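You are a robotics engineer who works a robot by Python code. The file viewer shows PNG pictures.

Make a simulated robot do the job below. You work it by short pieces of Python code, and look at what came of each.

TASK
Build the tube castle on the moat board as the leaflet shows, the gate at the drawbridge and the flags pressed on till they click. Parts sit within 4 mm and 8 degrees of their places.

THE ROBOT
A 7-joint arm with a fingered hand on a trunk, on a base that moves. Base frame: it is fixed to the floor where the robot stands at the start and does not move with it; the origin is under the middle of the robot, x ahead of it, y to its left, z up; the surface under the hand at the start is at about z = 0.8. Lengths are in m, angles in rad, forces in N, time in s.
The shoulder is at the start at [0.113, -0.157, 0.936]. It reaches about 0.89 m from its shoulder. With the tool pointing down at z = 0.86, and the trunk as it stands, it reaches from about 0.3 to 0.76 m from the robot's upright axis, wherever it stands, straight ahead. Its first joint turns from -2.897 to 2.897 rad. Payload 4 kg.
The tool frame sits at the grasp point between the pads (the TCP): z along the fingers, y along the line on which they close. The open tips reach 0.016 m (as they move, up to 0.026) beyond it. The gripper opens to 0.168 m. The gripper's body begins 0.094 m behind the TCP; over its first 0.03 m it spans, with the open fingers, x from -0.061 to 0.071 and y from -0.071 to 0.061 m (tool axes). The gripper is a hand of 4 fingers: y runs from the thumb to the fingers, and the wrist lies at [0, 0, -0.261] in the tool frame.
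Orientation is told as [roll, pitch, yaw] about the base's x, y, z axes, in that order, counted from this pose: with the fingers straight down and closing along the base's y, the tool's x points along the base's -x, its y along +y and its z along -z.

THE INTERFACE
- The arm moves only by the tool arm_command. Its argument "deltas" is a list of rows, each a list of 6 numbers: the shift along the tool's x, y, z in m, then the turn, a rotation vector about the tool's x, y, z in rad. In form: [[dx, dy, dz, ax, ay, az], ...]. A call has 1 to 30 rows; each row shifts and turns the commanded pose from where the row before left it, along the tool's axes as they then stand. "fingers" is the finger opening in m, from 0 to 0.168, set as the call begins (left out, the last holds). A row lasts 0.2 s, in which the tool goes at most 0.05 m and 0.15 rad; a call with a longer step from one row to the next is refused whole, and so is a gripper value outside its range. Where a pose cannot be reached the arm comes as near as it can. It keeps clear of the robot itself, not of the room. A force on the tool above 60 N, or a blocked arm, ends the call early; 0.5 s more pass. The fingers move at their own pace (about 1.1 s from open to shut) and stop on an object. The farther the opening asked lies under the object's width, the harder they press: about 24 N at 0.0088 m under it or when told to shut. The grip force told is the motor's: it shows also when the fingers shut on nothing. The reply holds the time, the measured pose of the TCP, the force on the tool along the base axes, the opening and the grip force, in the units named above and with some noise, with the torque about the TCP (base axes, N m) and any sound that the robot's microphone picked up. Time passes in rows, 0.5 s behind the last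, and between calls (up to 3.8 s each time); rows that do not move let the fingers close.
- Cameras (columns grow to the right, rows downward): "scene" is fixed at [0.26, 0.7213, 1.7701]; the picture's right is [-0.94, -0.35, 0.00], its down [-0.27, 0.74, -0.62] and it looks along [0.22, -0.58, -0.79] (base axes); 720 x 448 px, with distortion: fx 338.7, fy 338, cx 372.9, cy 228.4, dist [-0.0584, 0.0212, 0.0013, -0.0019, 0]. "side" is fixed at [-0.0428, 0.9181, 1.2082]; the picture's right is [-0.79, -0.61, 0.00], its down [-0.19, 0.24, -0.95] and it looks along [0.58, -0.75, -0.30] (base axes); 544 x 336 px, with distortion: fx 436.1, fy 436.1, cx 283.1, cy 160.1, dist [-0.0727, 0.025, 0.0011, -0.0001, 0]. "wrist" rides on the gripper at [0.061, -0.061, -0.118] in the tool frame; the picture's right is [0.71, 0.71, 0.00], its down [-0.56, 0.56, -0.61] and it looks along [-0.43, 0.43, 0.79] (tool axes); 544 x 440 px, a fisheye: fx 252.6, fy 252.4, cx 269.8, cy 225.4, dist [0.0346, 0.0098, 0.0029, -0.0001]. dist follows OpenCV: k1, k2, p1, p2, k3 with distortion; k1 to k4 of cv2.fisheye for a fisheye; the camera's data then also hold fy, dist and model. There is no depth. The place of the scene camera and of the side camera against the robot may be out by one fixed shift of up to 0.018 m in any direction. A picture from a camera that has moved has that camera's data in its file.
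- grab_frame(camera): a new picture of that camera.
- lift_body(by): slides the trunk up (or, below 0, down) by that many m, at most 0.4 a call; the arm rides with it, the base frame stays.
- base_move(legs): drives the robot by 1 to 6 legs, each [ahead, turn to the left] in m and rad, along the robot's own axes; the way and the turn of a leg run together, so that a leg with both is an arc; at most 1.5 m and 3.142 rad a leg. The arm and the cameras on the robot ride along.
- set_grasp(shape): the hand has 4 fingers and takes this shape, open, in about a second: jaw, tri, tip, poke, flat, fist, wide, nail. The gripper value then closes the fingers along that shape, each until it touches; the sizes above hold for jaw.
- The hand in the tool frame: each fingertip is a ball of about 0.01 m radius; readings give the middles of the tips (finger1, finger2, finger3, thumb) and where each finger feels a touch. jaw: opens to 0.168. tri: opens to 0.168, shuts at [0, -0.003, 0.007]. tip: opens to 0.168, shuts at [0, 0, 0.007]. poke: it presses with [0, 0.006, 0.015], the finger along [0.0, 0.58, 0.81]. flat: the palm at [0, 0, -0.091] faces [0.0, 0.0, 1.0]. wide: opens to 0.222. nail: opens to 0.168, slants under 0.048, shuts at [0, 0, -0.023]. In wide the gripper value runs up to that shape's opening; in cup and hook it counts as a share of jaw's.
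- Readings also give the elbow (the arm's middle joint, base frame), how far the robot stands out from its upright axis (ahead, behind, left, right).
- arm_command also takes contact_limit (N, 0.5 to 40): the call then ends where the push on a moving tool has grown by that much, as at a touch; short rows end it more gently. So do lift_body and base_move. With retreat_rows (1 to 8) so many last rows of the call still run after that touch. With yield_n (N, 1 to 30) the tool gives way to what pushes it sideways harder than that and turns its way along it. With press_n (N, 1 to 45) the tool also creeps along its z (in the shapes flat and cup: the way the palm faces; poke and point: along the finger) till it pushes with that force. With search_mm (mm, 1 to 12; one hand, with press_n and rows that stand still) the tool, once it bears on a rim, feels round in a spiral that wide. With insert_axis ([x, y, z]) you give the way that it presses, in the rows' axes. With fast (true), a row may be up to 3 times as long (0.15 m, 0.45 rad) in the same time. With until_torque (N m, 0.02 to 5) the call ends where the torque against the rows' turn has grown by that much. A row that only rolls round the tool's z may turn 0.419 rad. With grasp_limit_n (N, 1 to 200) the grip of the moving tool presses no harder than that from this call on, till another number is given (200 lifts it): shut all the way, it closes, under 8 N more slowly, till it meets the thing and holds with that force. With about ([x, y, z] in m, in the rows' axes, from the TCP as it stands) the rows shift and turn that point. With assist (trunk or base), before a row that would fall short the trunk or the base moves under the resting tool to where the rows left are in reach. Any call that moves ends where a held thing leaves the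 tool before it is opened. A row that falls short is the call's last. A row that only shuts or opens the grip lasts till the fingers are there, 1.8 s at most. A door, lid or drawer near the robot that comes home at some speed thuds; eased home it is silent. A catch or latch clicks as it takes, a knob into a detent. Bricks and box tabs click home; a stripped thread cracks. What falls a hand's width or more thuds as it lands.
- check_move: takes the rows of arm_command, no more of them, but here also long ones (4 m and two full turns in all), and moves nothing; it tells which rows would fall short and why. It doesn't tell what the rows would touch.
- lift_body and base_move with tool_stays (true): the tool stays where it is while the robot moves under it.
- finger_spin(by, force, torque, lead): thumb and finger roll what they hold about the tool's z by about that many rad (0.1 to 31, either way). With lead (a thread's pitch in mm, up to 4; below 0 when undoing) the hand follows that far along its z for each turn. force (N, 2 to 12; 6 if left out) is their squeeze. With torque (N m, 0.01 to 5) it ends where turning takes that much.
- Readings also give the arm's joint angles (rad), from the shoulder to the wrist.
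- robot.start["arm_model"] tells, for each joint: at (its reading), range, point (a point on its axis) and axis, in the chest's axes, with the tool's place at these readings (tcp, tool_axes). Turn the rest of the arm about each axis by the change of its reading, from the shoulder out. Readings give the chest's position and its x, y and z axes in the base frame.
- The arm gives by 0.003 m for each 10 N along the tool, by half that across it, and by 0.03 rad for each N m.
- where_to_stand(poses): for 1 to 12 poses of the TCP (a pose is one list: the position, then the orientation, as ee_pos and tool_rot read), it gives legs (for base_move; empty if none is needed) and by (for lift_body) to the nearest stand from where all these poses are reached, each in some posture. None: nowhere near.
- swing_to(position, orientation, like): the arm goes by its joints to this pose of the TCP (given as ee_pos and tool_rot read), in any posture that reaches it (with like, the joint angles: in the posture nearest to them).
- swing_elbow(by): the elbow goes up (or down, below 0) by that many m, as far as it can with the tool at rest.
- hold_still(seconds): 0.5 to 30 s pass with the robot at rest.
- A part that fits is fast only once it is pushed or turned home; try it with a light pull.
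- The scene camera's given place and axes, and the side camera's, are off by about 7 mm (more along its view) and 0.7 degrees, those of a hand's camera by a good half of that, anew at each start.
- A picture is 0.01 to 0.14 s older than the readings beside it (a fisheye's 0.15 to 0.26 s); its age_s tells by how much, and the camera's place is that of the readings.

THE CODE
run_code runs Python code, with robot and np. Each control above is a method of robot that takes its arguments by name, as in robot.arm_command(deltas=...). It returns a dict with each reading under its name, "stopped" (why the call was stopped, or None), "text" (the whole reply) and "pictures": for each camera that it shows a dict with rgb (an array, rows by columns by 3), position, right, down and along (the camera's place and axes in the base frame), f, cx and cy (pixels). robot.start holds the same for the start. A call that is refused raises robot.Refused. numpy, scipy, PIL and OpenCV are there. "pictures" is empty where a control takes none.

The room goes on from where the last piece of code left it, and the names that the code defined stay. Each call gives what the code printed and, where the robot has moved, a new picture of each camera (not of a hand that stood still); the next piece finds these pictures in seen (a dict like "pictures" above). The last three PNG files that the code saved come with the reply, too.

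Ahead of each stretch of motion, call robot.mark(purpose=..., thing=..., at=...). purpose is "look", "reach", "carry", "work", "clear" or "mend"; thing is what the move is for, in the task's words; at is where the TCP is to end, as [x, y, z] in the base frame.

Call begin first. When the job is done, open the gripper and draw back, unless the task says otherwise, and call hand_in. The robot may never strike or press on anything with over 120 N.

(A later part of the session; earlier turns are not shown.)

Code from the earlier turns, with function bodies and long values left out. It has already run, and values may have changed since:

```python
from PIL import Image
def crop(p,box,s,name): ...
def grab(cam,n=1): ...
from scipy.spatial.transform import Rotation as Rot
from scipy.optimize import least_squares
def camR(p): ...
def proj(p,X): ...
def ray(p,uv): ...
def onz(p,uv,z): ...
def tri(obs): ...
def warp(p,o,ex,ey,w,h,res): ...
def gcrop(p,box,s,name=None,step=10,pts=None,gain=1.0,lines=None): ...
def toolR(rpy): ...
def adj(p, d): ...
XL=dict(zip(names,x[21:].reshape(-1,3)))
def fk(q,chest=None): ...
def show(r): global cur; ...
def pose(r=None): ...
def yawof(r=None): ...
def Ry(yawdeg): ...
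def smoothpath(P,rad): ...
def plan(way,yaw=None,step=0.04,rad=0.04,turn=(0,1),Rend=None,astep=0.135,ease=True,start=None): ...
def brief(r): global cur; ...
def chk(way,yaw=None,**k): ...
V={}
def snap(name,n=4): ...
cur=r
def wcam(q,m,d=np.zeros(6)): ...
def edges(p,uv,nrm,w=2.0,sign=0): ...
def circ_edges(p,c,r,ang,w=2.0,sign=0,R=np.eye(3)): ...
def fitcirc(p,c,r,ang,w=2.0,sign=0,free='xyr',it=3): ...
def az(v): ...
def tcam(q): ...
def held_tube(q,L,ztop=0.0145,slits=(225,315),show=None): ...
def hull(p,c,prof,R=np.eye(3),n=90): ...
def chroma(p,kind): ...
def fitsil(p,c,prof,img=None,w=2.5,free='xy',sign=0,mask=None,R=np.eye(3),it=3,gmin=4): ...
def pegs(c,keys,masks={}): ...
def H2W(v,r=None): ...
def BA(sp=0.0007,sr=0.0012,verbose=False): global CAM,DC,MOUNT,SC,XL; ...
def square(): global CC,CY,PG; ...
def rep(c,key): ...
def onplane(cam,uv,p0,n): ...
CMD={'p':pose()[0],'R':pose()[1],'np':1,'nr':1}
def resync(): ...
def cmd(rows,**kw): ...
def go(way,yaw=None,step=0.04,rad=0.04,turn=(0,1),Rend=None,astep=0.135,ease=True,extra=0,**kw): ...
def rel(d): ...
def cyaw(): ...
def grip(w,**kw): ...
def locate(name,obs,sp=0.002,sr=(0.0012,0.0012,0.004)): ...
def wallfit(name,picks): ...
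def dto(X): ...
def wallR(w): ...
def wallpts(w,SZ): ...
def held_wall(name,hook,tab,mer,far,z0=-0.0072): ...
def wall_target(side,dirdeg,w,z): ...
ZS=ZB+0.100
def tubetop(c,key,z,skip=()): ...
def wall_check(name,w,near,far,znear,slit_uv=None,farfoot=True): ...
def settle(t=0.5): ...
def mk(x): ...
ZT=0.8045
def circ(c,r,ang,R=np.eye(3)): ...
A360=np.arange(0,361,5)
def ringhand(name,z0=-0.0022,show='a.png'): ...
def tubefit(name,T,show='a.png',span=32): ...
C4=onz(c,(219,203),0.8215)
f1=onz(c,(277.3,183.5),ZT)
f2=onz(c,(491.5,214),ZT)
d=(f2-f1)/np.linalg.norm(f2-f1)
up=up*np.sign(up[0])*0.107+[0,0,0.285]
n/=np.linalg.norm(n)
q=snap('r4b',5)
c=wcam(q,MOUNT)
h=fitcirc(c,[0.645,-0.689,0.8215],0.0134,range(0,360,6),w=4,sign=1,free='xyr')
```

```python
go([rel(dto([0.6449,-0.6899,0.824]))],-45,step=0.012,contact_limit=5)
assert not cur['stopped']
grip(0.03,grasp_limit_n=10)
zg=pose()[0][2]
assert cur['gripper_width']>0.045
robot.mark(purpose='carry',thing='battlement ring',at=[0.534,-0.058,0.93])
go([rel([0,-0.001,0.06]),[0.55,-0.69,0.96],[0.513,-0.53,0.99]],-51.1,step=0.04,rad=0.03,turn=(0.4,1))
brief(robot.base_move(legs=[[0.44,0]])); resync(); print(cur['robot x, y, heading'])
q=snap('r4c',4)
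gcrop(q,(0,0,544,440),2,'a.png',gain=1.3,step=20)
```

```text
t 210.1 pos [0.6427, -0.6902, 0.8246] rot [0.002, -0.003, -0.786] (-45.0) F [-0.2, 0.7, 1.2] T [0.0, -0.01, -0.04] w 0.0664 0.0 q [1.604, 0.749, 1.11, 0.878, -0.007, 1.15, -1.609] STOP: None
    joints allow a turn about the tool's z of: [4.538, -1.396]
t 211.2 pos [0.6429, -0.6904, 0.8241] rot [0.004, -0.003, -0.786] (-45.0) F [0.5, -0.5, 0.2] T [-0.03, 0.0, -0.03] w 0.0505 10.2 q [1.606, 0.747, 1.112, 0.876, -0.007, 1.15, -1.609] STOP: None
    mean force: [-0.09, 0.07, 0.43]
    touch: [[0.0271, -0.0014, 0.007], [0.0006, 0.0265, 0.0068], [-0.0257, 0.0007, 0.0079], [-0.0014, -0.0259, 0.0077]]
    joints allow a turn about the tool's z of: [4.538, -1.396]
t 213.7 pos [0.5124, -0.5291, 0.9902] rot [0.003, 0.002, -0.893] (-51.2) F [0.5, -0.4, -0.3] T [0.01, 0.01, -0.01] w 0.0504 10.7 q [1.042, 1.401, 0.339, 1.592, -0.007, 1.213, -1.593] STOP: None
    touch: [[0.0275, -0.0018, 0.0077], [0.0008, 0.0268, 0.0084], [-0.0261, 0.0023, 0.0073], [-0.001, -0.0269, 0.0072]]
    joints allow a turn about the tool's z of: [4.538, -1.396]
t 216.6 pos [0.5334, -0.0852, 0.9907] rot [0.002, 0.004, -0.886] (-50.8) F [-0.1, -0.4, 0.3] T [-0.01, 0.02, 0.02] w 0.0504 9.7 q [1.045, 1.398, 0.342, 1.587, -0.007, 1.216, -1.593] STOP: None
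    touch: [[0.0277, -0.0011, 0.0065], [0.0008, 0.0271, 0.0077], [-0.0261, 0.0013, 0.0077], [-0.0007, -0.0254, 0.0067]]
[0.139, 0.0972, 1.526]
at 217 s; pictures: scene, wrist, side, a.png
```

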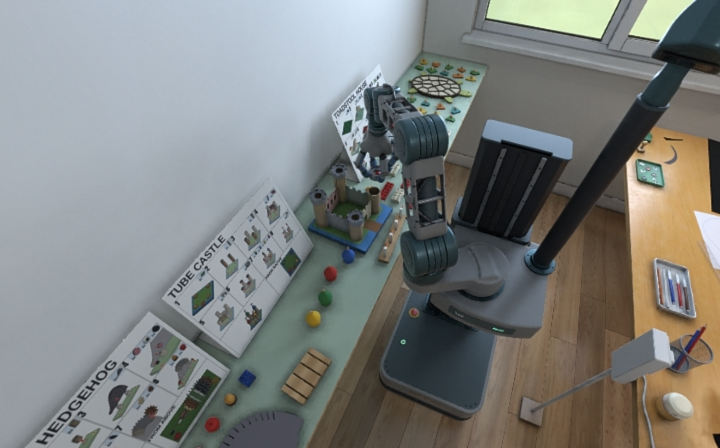

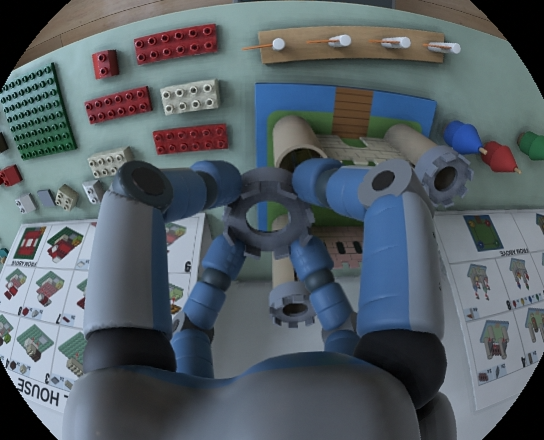

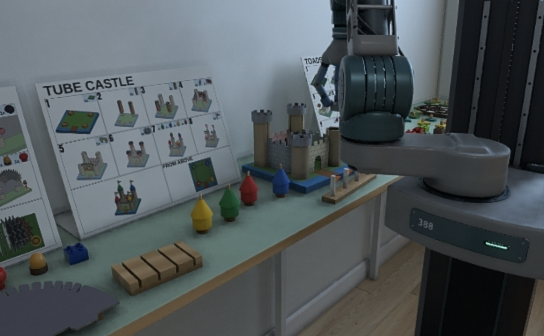

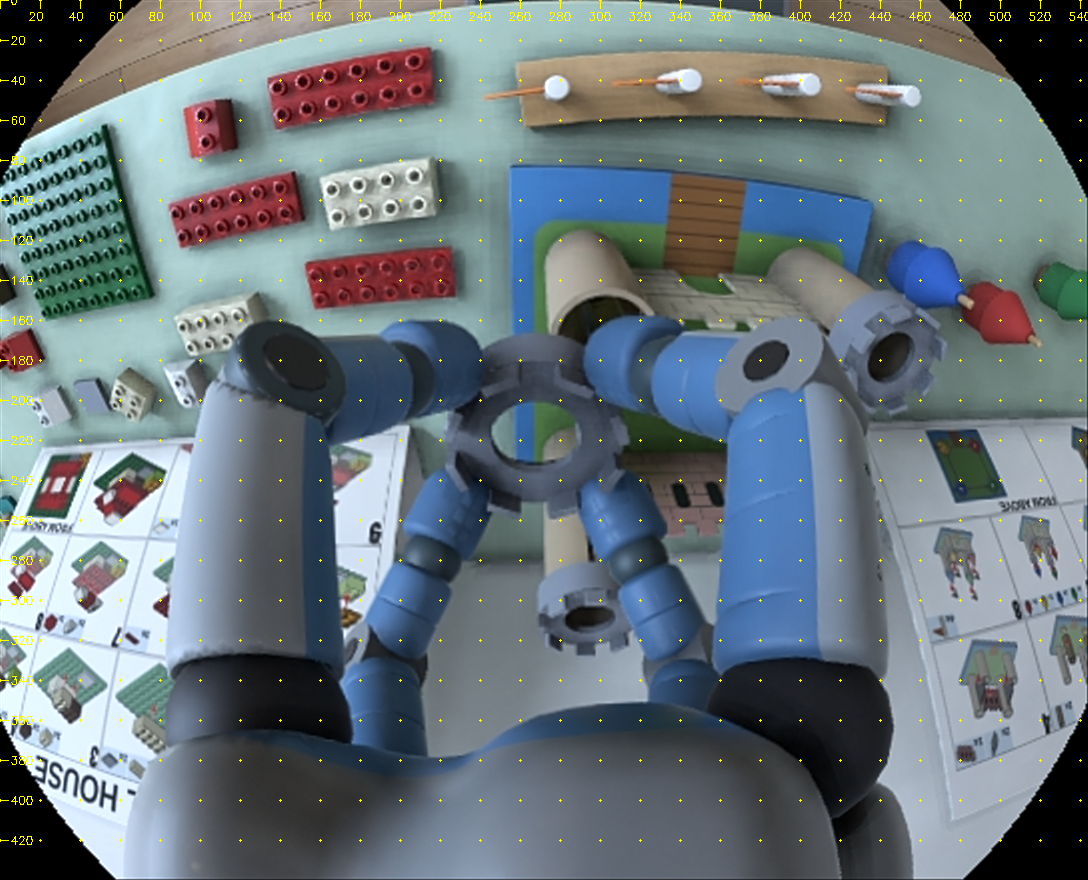

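```python
c=wcam(q,MOUNT)
for k in ('cFR','cFL','dFR','dFL','f1','f2','f3','f4','blue','red'): print(k,XL[k],proj(c,XL[k][None]))
gcrop(q,(235,15,470,150),4,'b.png',gain=1.2,pts=proj(c,np.array([XL[k] for k in('cFR','cFL','dFR','dFL','f1','f2','f3','f4')])))
C=ringhand('r4c',z0=0.8215-zg,show=None); off=H2W(C)-pose()[0]; print(off)
X=np.array([0.5343,-0.058,0])-off*[1,1,0]
go([[X[0],X[1],0.985],[X[0],X[1],0.952]],-51.1,step=0.025,rad=0.01,extra=2)
q=snap('r4h',5); C=ringhand('r4h',z0=0.8215-zg,show=None)
print('ring world',H2W(C))
T=tubefit('r4h',[0.534,-0.058,ZS]); print(T-H2W(C))
```

```text
cFR [ 0.4754 -0.0939  0.824 ] [[253.6205  86.2819]]
cFL [0.4973 0.1232 0.8241] [[434.504  102.5052]]
dFR [ 0.4837 -0.0071  0.8241] [[333.8336  88.2322]]
dFL [0.4885 0.0365 0.8242] [[371.0773  92.2703]]
f1 [ 0.4357 -0.0663  0.8638] [[277.2065  45.6235]]
f2 [ 0.4343 -0.0074  0.8639] [[342.4669  41.6697]]
f3 [0.433  0.0526 0.8639] [[402.7531  43.6823]]
f4 [0.4317 0.1128 0.8638] [[453.815   49.4663]]
blue [0.5397 0.1665 0.8833] [[483.5975 153.2498]]
red [0.5664 0.2467 0.8833] [[518.0256 173.2256]]
hole (array([ 0.0006,  0.0008, -0.0026]), np.float64(0.012736224186958797), 0.2480421347826698) (array([ 0.0038,  0.004 , -0.0086]), 0.01338, 0.2704276844669199)
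bottom (array([ 0.0006,  0.0008, -0.0229]), 0.0262, 0.20945628581384504)
[ 0.001   0.0001 -0.0026]
t 217.9 pos [0.5328, -0.0591, 0.9516] rot [0.004, 0.001, -0.896] (-51.3) F [-0.5, 0.1, -0.2] T [0.0, 0.06, -0.01] w 0.0504 10.0 q [0.965, 1.442, 0.356, 1.709, -0.005, 1.079, -1.552] STOP: None
    mean force: [0.69, 0.37, -0.39]
    touch: [[0.027, -0.0013, 0.0075], [0.0008, 0.0268, 0.0082], [-0.0257, 0.001, 0.008], [-0.0008, -0.0256, 0.007]]
    joints allow a turn about the tool's z of: [4.538, -1.396]
hole (array([ 0.0001,  0.0005, -0.0026]), np.float64(0.013180572729263802), 0.14362153205158423) (array([ 0.001 ,  0.0013, -0.0042]), 0.01338, 0.13728358229750381)
bottom (array([ 0.0001,  0.0005, -0.0213]), 0.0262, 0.06712415675158914)
ring world [ 0.5333 -0.0589  0.949 ]
tube [ 0.5346 -0.0584  0.9238] r 0.022789847116623616 res 0.17004245031418397 20 [7, 6]
[ 0.0014  0.0005 -0.0252]
at 218 s; pictures: scene, wrist, side, b.png, a.png
```

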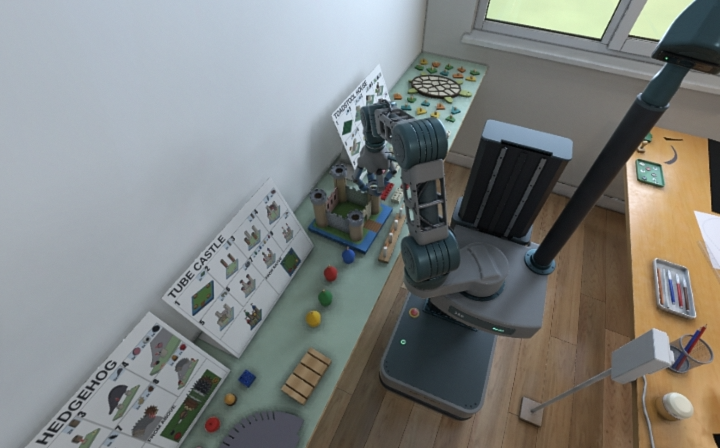

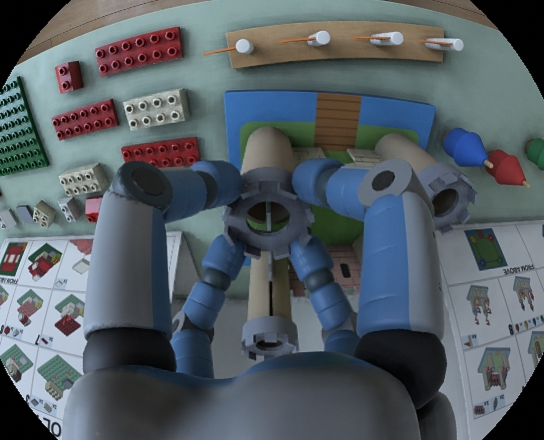

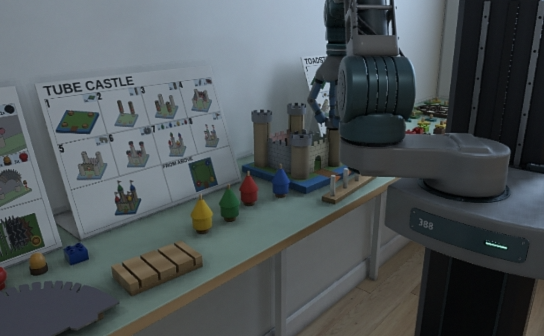

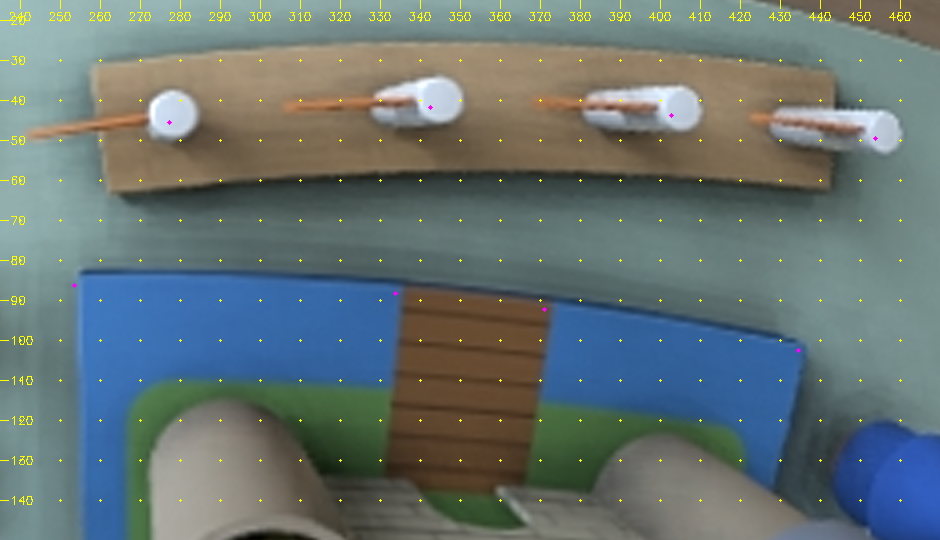

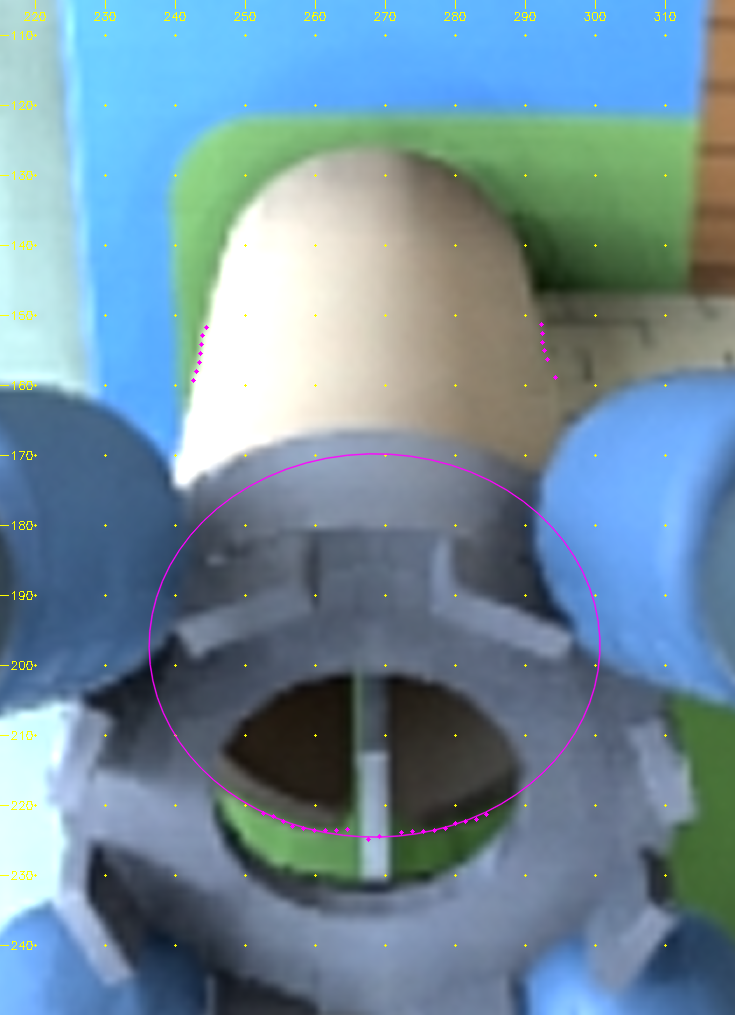

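```python
go([rel([0.0007,0.0004,-0.002]),rel([0.0007,0.0004,-0.0245])],Rend=CMD['R'],step=0.0045,rad=0.001,contact_limit=4)
print('ring world',H2W(C))
```

```text
t 220.0 pos [0.5348, -0.0586, 0.9315] rot [0.004, -0.001, -0.896] (-51.3) F [-0.5, -0.8, 0.8] T [0.0, -0.03, -0.01] w 0.0504 10.0 q [0.956, 1.449, 0.391, 1.735, -0.005, 1.016, -1.55] STOP: stopped in row 7: the force on the tool changed by as much as was asked; the commanded pose now lies on the row's line, as far along as the tool got
    touch: [[0.0276, -0.0014, 0.0072], [0.0013, 0.0267, 0.0078], [-0.0258, 0.0012, 0.0069], [-0.0011, -0.0261, 0.0072]]
    joints allow a turn about the tool's z of: [4.538, -1.396]
    stopped in row 7: the force on the tool changed by as much as was asked; the commanded pose now lies on the row's line, as far along as the tool got
ring world [ 0.5353 -0.0584  0.9289]
at 220 s; pictures: scene, wrist, side
```

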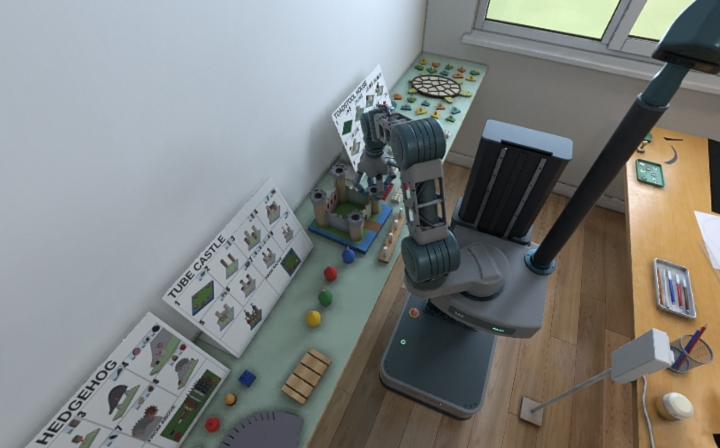

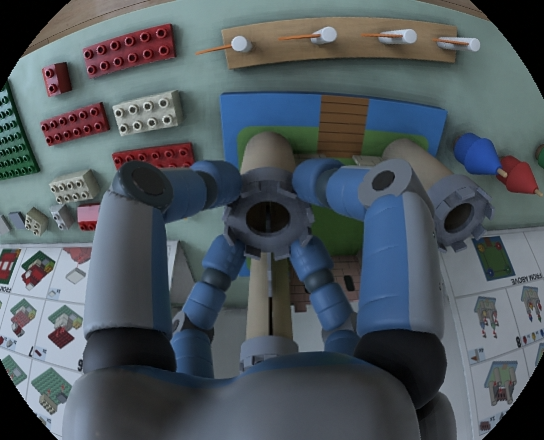

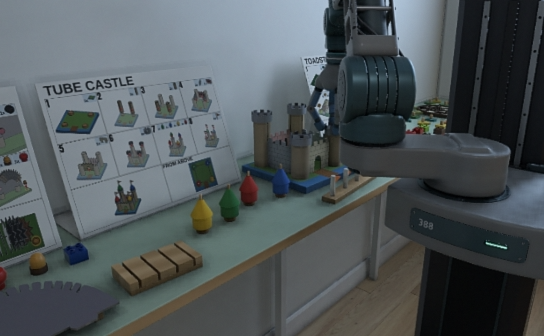

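```python
def prof_lines(c,X,prof): 
    H,_=hull(c,X,prof); return np.vstack([H,H[:1]])
for n,k,f in (('r2a','green','a.png'),('r3a','yellow','b.png')):
    c=wcam(V[n],MOUNT); X=XL[k].copy(); X[2]=ZT
    L=[proj(c,circ(X+[0,0,z],r,A360)) for z,r in((0,0.012),(0.010,0.0183),(0.035,0.0217),(0.068,0.0035),(0.079,0.0024))]
    im1=gcrop(V[n],(235,230,300,335),8,None,gain=2.0,lines=L); im2=gcrop(V[n],(235,230,300,335),8,None,gain=2.0,step=0)
    Image.fromarray(np.hstack([im1,im2])).save(f)
gcrop(grab('side',8),(185,155,300,245),9,'c.png',gain=1.8)
```

```text
at 220 s; pictures: a.png, b.png, c.png
```

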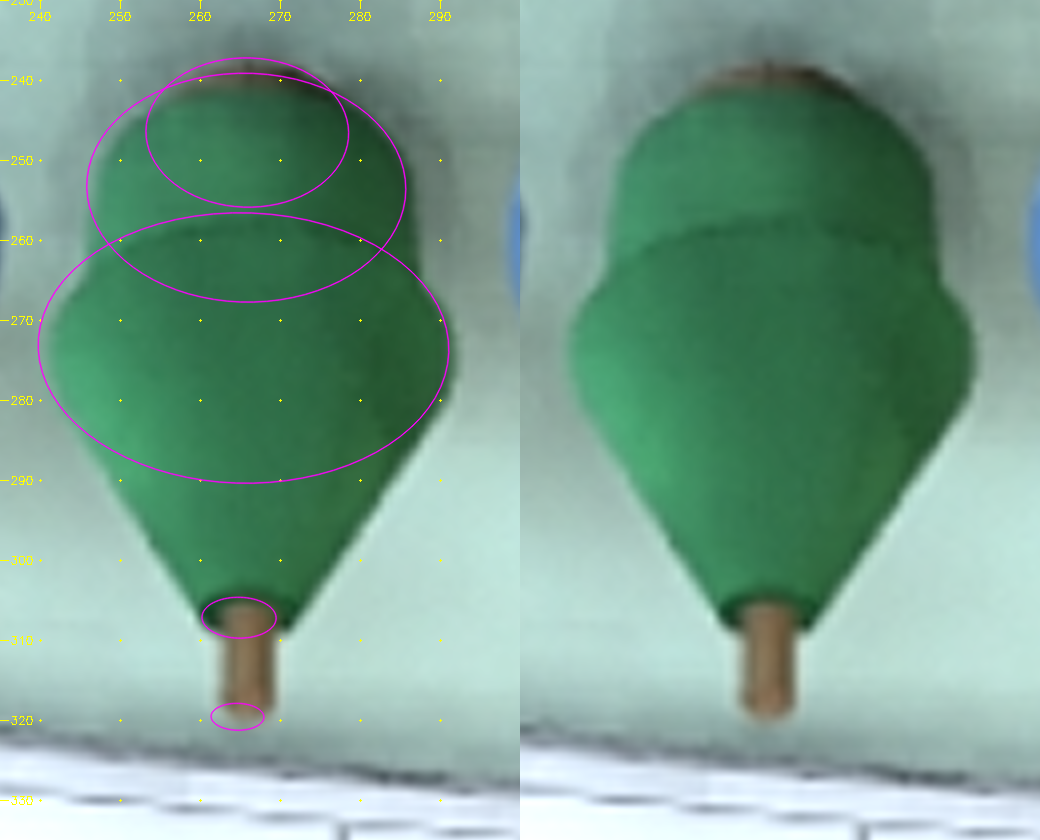

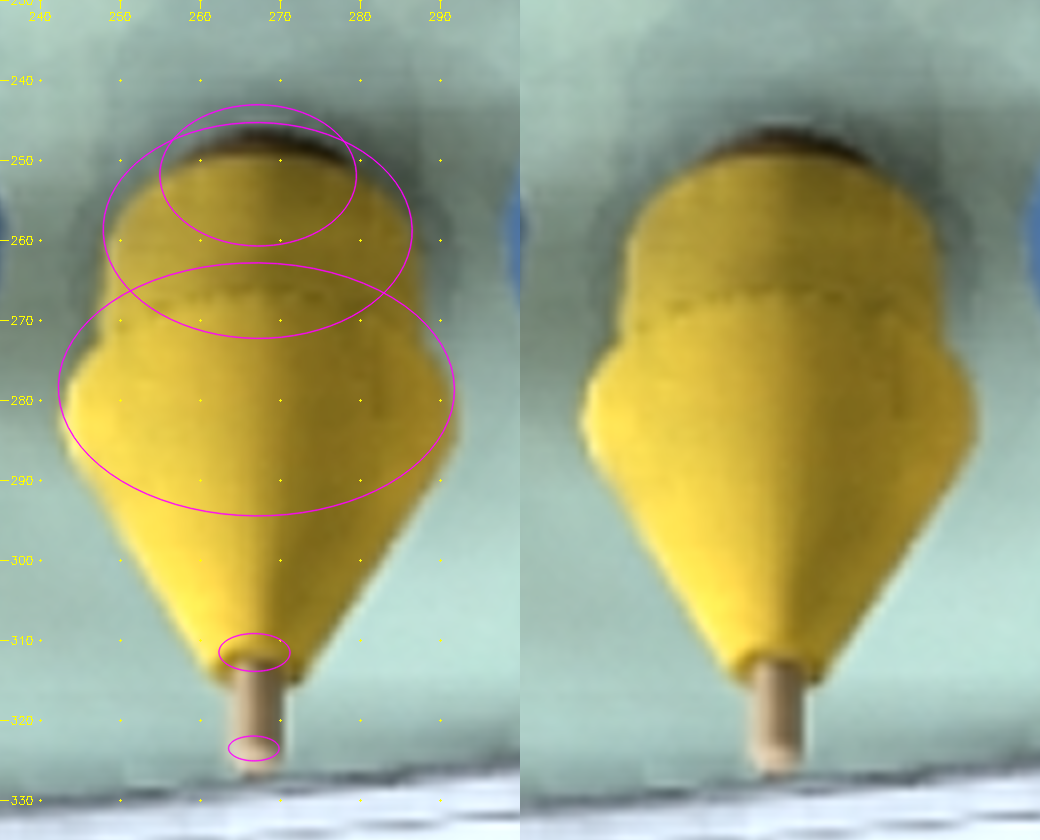

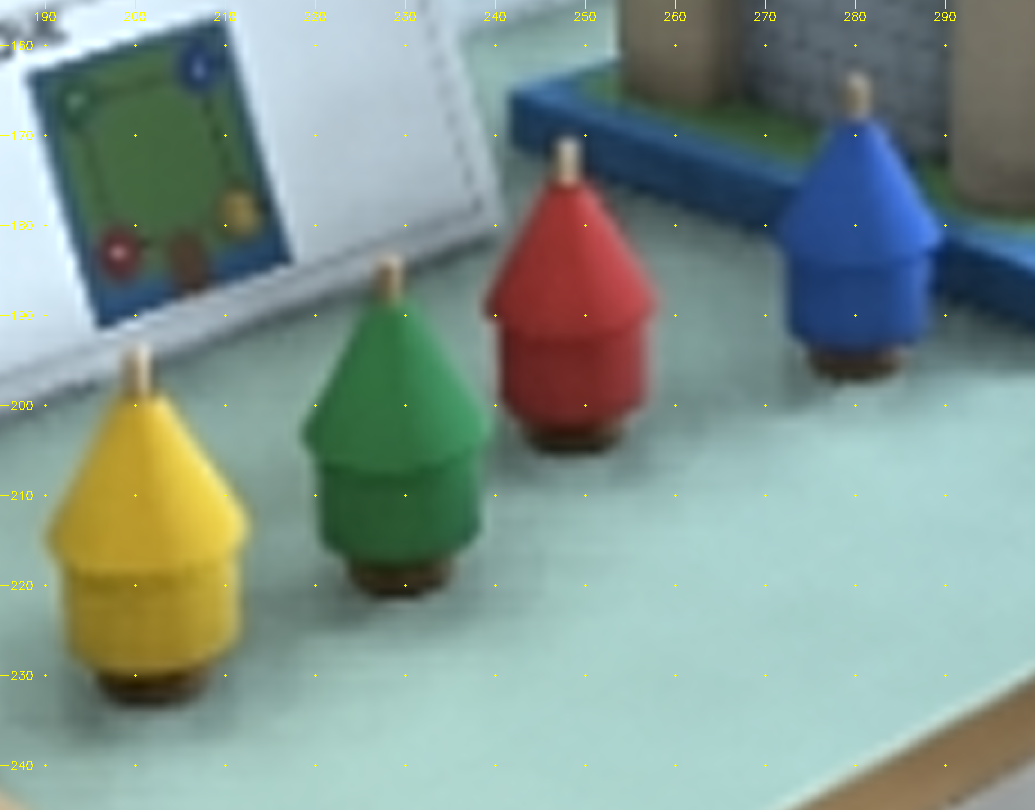

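```python
robot.mark(purpose='clear',thing='battlement ring',at=[0.5348,-0.0586,0.975])
grip(0.064)
robot.mark(purpose='reach',thing='blue roof',at=[0.5397,0.1665,0.8393])
go([rel([0,0,0.045]),[0.535,0.1,0.975],[0.5397,0.1675,0.96],[0.5397,0.1675,0.885]],-45,step=0.04,rad=0.02,turn=(0.2,0.7),extra=2)
q=snap('b1',5); c=wcam(q,MOUNT)
PROF=[(0.012,0),(0.0183,0.010),(0.0217,0.036),(0.0042,0.068),(0.0024,0.079)]
X=XL['blue'].copy(); X[2]=ZT
L=[proj(c,circ(X+[0,0,z],r,A360)) for r,z in PROF]
im1=gcrop(q,(220,140,315,265),6,None,gain=2.0,lines=L); im2=gcrop(q,(220,140,315,265),6,None,gain=2.0,step=0)
Image.fromarray(np.hstack([im1,im2])).save('a.png')
gcrop(grab('side',4),(240,60,360,200),7,'c.png',gain=1.6)
```

```text
t 221.0 pos [0.5332, -0.0592, 0.9309] rot [0.004, 0.001, -0.896] (-51.3) F [0.1, 0.4, 0.4] T [0.02, -0.02, 0.02] w 0.0663 0.0 q [0.956, 1.449, 0.393, 1.735, -0.005, 1.016, -1.55] STOP: None
    mean force: [0.04, -0.22, 1.01]
    joints allow a turn about the tool's z of: [4.538, -1.396]
t 223.5 pos [0.5393, 0.1672, 0.8832] rot [-0.001, 0.001, -0.785] (-45.0) F [0.5, -0.2, 0.0] T [0.03, 0.03, 0.0] w 0.0667 0.0 q [0.534, 1.381, 0.284, 2.089, 0.002, 0.771, -1.176] STOP: None
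    mean force: [0.1, -0.28, -0.62]
    joints allow a turn about the tool's z of: [4.189, -1.745]
at 224 s; pictures: scene, wrist, side, a.png, c.png
```

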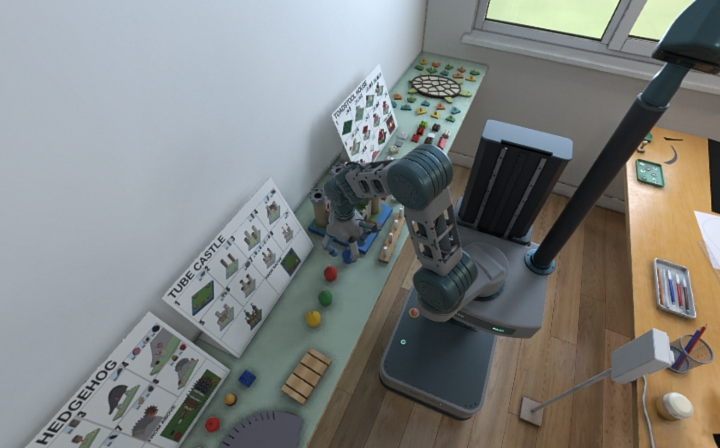

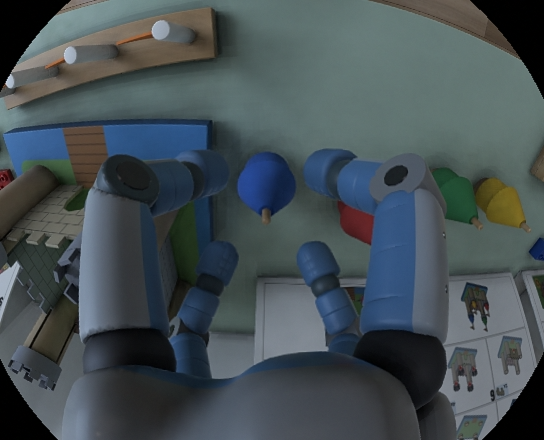

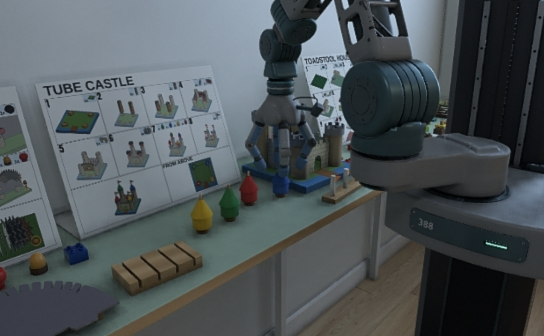

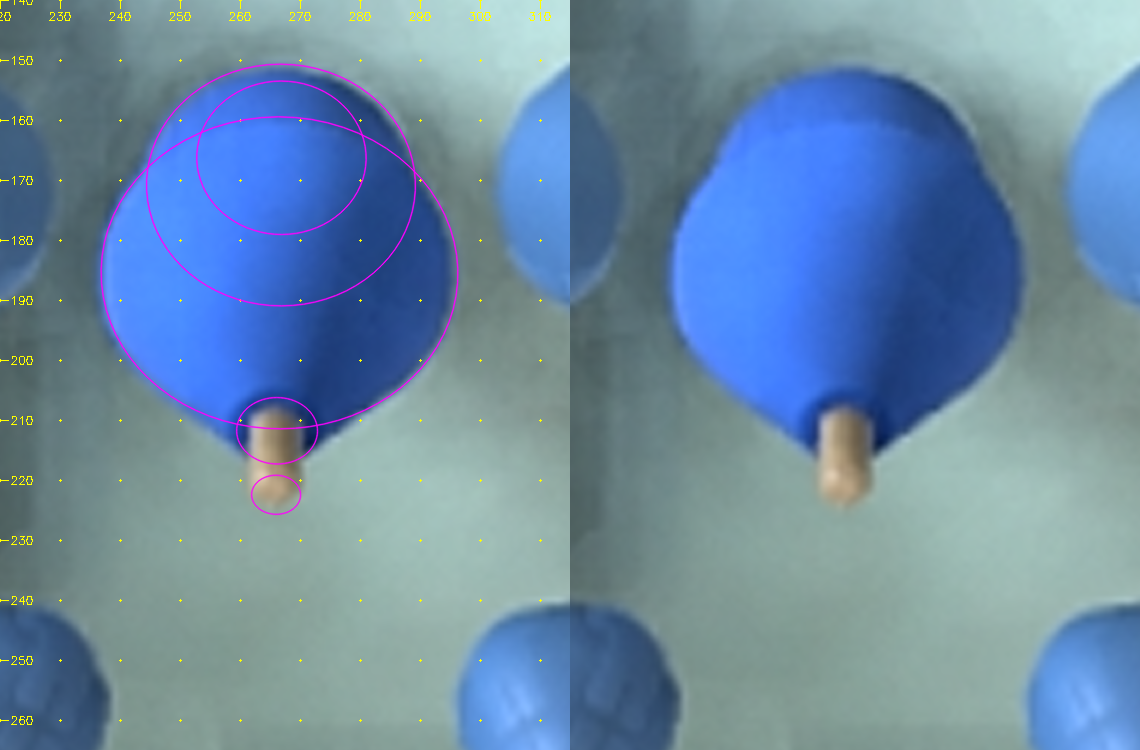

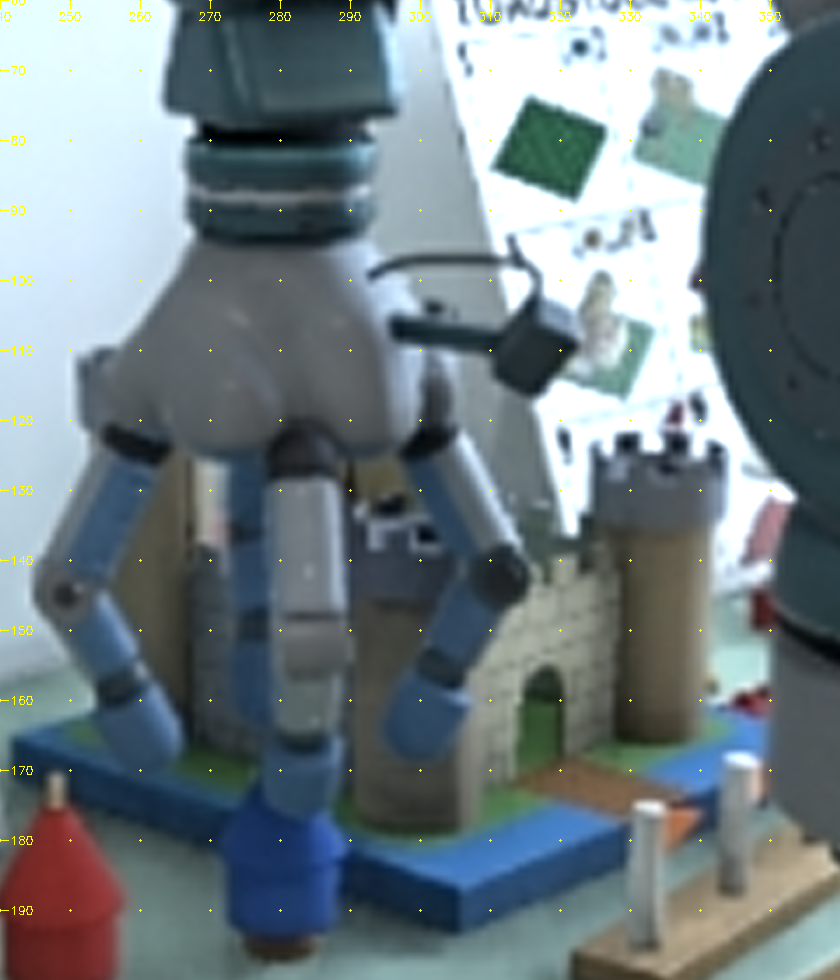

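```python
go([rel(dto([0.5398,0.1665,0.8393]))],-45,step=0.016)
grip(0.02,grasp_limit_n=9)
zg=pose()[0][2]
print(cur['fingertips'])
q=snap('b2',5); t=tcam(q)
X=np.array([0,0,ZT-zg])
L=[proj(t,circ(X+[0,0,z],r,A360)) for r,z in PROF]
im1=gcrop(q,(215,150,320,310),5,None,gain=2.0,lines=L); im2=gcrop(q,(215,150,320,310),5,None,gain=2.0,step=0)
Image.fromarray(np.hstack([im1,im2])).save('a.png')
gcrop(grab('side',4),(240,120,320,200),10,'c.png',gain=1.6)
```

```text
t 224.7 pos [0.5392, 0.1667, 0.838] rot [-0.001, 0.001, -0.785] (-45.0) F [0.3, -0.2, 0.0] T [0.03, -0.03, -0.01] w 0.0667 0.0 q [0.541, 1.379, 0.401, 2.114, 0.002, 0.63, -1.18] STOP: None
    joints allow a turn about the tool's z of: [4.189, -1.745]
t 226.0 pos [0.5391, 0.1668, 0.8382] rot [-0.001, 0.001, -0.785] (-45.0) F [0.7, -0.9, 0.0] T [0.0, 0.03, 0.05] w 0.0383 9.1 q [0.539, 1.379, 0.4, 2.114, 0.002, 0.63, -1.18] STOP: None
    mean force: [-0.21, 0.11, -0.25]
    touch: [[0.019, 0.0011, 0.0054], [-0.0009, 0.0202, 0.0031], [-0.0176, -0.0011, 0.0055], [0.0016, -0.0171, 0.003]]
    joints allow a turn about the tool's z of: [4.189, -1.745]
[[0.0256, -0.0005, 0.0045], [-0.0001, 0.0258, 0.0048], [-0.0251, -0.0005, 0.0063], [0.0002, -0.0249, 0.0056]]
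at 226 s; pictures: scene, wrist, side, a.png, c.png
```

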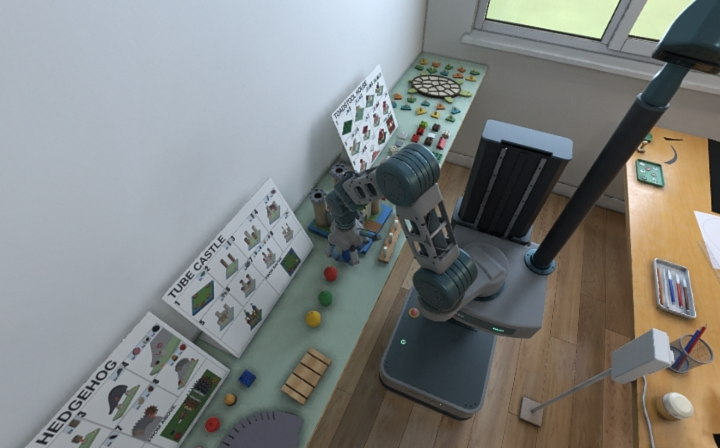

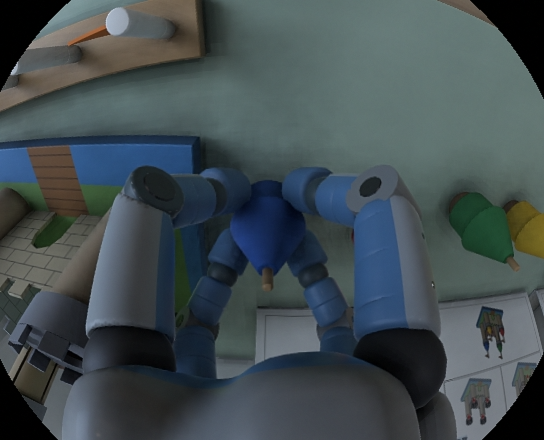

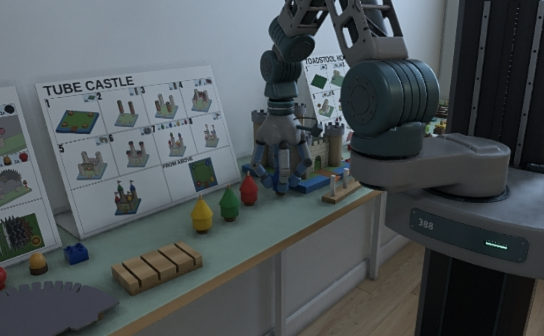

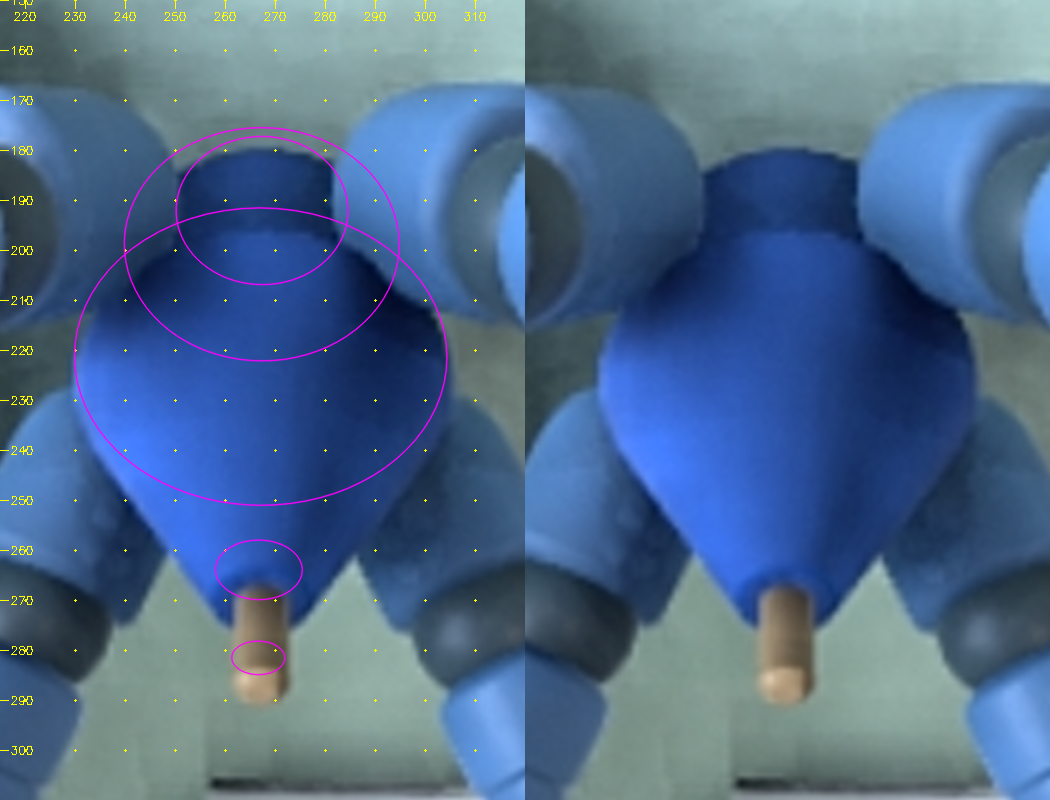

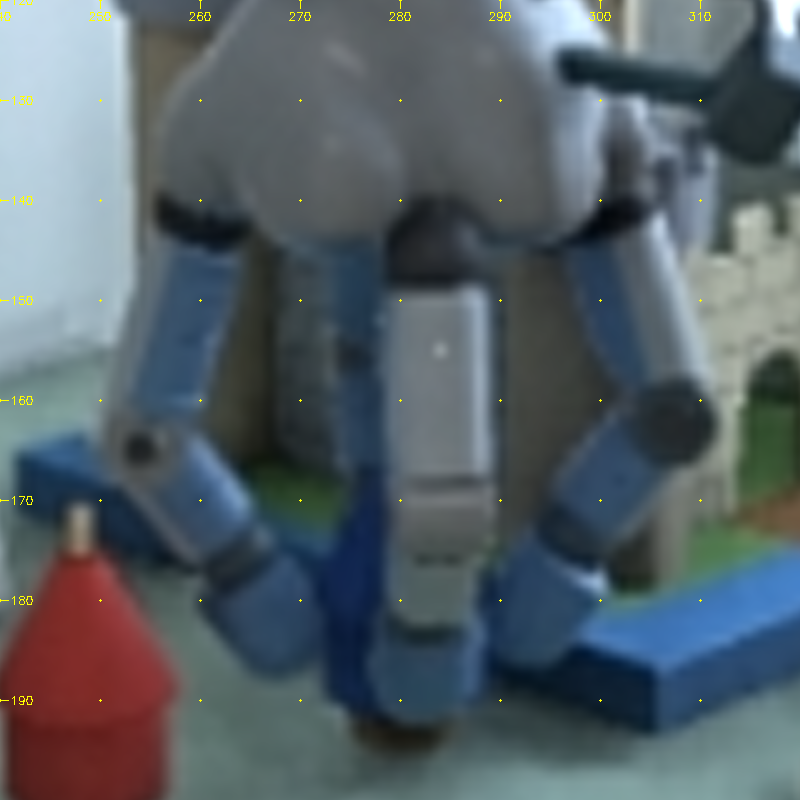

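```python
def tiltR(t): return Rot.from_rotvec([t[0],t[1],0]).as_matrix()
PR=dict(rc=0.0180,h1=0.010,re=0.0215,h2=0.036,rt=0.0045,h3=0.068,rp=0.0027,h4=0.079)
def roofedges(c,E,R,P,w=2.5):
    # E: eave centre
    a0=np.degrees(np.arctan2(*(c['position']-E)[[1,0]]))
    ax=R[:,2]; B=E+ax*(P['h1']-P['h2']); Tt=E+ax*(P['h3']-P['h2'])
    e1=circ_edges(c,B,P['rc'],np.r_[a0-28:a0-14:3,a0-12:a0+13:3,a0+15:a0+29:3],w,0,R)
    e2=circ_edges(c,E,P['re'],np.r_[a0-24:a0+25:3],w,0,R)
    H,_=hull(c,E,[(P['re'],0),(P['rt'],P['h3']-P['h2'])],R); H=np.vstack([H,H[:1]]); s=np.r_[0,np.cumsum(np.linalg.norm(np.diff(H,axis=0),axis=1))]
    ss=np.arange(0,s[-1],1.5); f=lambda a:np.stack([np.interp(a%s[-1],s,H[:,k]) for k in(0,1)],1)
    uv=f(ss); tt=f(ss+1)-f(ss-1); tt/=np.linalg.norm(tt,axis=1)[:,None]; n=np.stack([tt[:,1],-tt[:,0]],1)
    e,g,ok=edges(c,uv,n,w); ue=proj(c,E[None])[0]; ut=proj(c,Tt[None])[0]; d=(ut-ue)/np.linalg.norm(ut-ue)
    k=((uv-ue)@d); ok&=(g>4)&(k>-5)&(k<np.linalg.norm(ut-ue)+0.5); e3=e[ok]
    e4=circ_edges(c,Tt,P['rt'],np.r_[a0-70:a0+71:10],min(w,1.5),0,R)
    return e1,e2,e3,e4
def cdist(c,C,r,R,e):
    if not len(e): return np.zeros(0)
    rs=ray(c,e); n=R[:,2]; X=c['position']+rs*(((C-c['position'])@n)/(rs@n))[:,None]
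    dd=np.linalg.norm(X-C,axis=1); Y=C+(X-C)*(r/dd)[:,None]; return np.sign(dd-r)*np.linalg.norm(proj(c,Y)-e,axis=1)
def roofres(c,E,R,P,es):
    ax=R[:,2]; _,Q=hull(c,E,[(P['re'],0),(P['rt'],P['h3']-P['h2'])],R,n=120)
    return np.r_[cdist(c,E+ax*(P['h1']-P['h2']),P['rc'],R,es[0]),cdist(c,E,P['re'],R,es[1]),(es[2]@Q[:,:2].T+Q[:,2]).max(1),cdist(c,E+ax*(P['h3']-P['h2']),P['rt'],R,es[3])]
cams=[wcam(V[n],MOUNT) for n in('b1','r2a','r3a')]; Es=[np.r_[XL[k][:2],ZT+0.036] for k in('blue','green','yellow')]
Es[1][:2]+=[0.001,0.001]; Es[2][:2]+=[0.004,0]
keys=['rc','h1','re','h2','rt','h3']; x0=np.array([PR[k] for k in keys])
for it in range(3):
    ess=[roofedges(c,E,np.eye(3),PR,2.5 if it==0 else 1.5) for c,E in zip(cams,Es)]
    def f(x):
        P=dict(PR); P.update(zip(keys,x[:6]))
        return np.concatenate([roofres(c,np.r_[x[6+2*i:8+2*i],ZT+P['h2']],np.eye(3),P,ess[i]) for i,c in enumerate(cams)]+[(x[:6]-x0)/0.001])
    s=least_squares(f,np.r_[[PR[k] for k in keys],np.concatenate([E[:2] for E in Es])],loss='soft_l1',f_scale=0.3,x_scale=0.001,diff_step=1e-4)
    PR.update(zip(keys,s.x[:6])); Es=[np.r_[s.x[6+2*i:8+2*i],ZT+PR['h2']] for i in range(3)]
print(PR,Es,np.median(np.abs(s.fun)))
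def roofhand(name,E0=(0,0,0.006),show='a.png'):
    t=tcam(V[name]); x=np.r_[E0,0,0]
    for it in range(4):
        es=roofedges(t,x[:3],tiltR(x[3:]),PR,3 if it==0 else 1.5)
        s=least_squares(lambda x:np.r_[roofres(t,x[:3]-1,tiltR(x[3:]-1),PR,es),(x[3:]-1)/0.05],x+1,loss='soft_l1',f_scale=0.3,x_scale=[.001]*3+[.03]*2,diff_step=1e-5); x=s.x-1
    R=tiltR(x[3:]); Bt=x[:3]-R[:,2]*PR['h2']
    print('eave',x[:3],'tilt deg',np.degrees(x[3:]),'plug bottom',Bt,'res',np.median(np.abs(s.fun)),[len(e) for e in es])
    if show: gcrop(V[name],(215,160,320,305),7,show,gain=2.2,pts=np.vstack(es),lines=[proj(t,circ(Bt+R[:,2]*z,r,A360,R)) for r,z in((0.012,0),(PR['rc'],PR['h1']),(PR['re'],PR['h2']),(PR['rt'],PR['h3']),(PR['rp'],PR['h4']))])
    return Bt,R
Bt,RB=roofhand('b2')
```

```text
{'rc': np.float64(0.01789270760027732), 'h1': np.float64(0.010012801453263954), 're': np.float64(0.02151186231703024), 'h2': np.float64(0.03618323475053719), 'rt': np.float64(0.004828684309186799), 'h3': np.float64(0.06809330367252858), 'rp': 0.0027, 'h4': 0.079} [array([0.5399, 0.1663, 0.8407]), array([0.5441, 0.3304, 0.8407]), array([0.553 , 0.4005, 0.8407])] 0.19514046430900342
eave [-0.0003  0.0002  0.0071] tilt deg [ 0.4485 -0.2784] plug bottom [-0.0001  0.0005 -0.0291] res 0.19448691878901414 [19, 13, 71, 13]
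at 226 s; pictures: a.png
```

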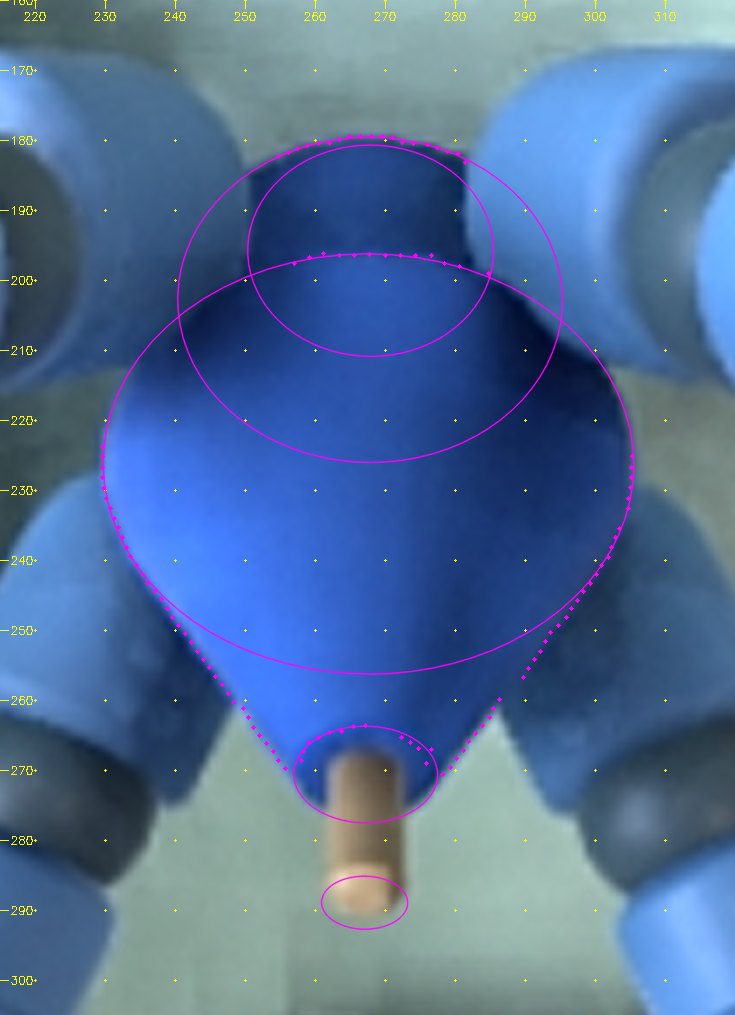

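```python
robot.mark(purpose='carry',thing='blue roof',at=[0.670,-0.0733,0.985])
go([rel([0,0.002,0.15]),[0.66,-0.055,1.04],[0.6698,-0.0733,1.035],[0.6698,-0.0733,1.002]],-51.1,step=0.035,rad=0.02,turn=(0.4,0.85),extra=2)
q=snap('b3',5); Bt,RB=roofhand('b3',show=None); print('plug',H2W(Bt))
c=wcam(q,MOUNT); T=np.array([0.670,-0.0733,0.9625])
L=[proj(c,circ(T+[0,0,z],r,A360)) for r,z in((0.0262,-0.017),(0.0262,0),(0.0134,0),(0.0262,0.007))]
im1=gcrop(q,(215,105,320,235),5.5,None,gain=2.0,lines=L); im2=gcrop(q,(215,105,320,235),5.5,None,gain=2.0,step=0)
Image.fromarray(np.hstack([im1,im2])).save('a.png')
gcrop(grab('side',4),(255,60,335,140),10,'c.png',gain=1.6)
```

```text
t 229.3 pos [0.6714, -0.073, 1.003] rot [-0.001, -0.001, -0.886] (-50.8) F [-0.8, 0.4, 1.1] T [0.02, -0.02, -0.01] w 0.0384 8.7 q [1.213, 0.955, 0.592, 1.162, 0.014, 1.388, -1.34] STOP: None
    mean force: [0.34, -0.19, -1.05]
    touch: [[0.0192, -0.0003, 0.0049], [-0.0005, 0.0186, 0.004], [-0.0175, 0.0, 0.0053], [0.0005, -0.019, 0.003]]
    joints allow a turn about the tool's z of: [5.585, -1.745]
eave [-0.0002  0.      0.0077] tilt deg [ 0.5053 -0.4688] plug bottom [ 0.0001  0.0004 -0.0285] res 0.18389525926693295 [19, 16, 73, 11]
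plug [ 0.6717 -0.0728  0.9745]
at 229 s; pictures: scene, wrist, side, a.png, c.png
```

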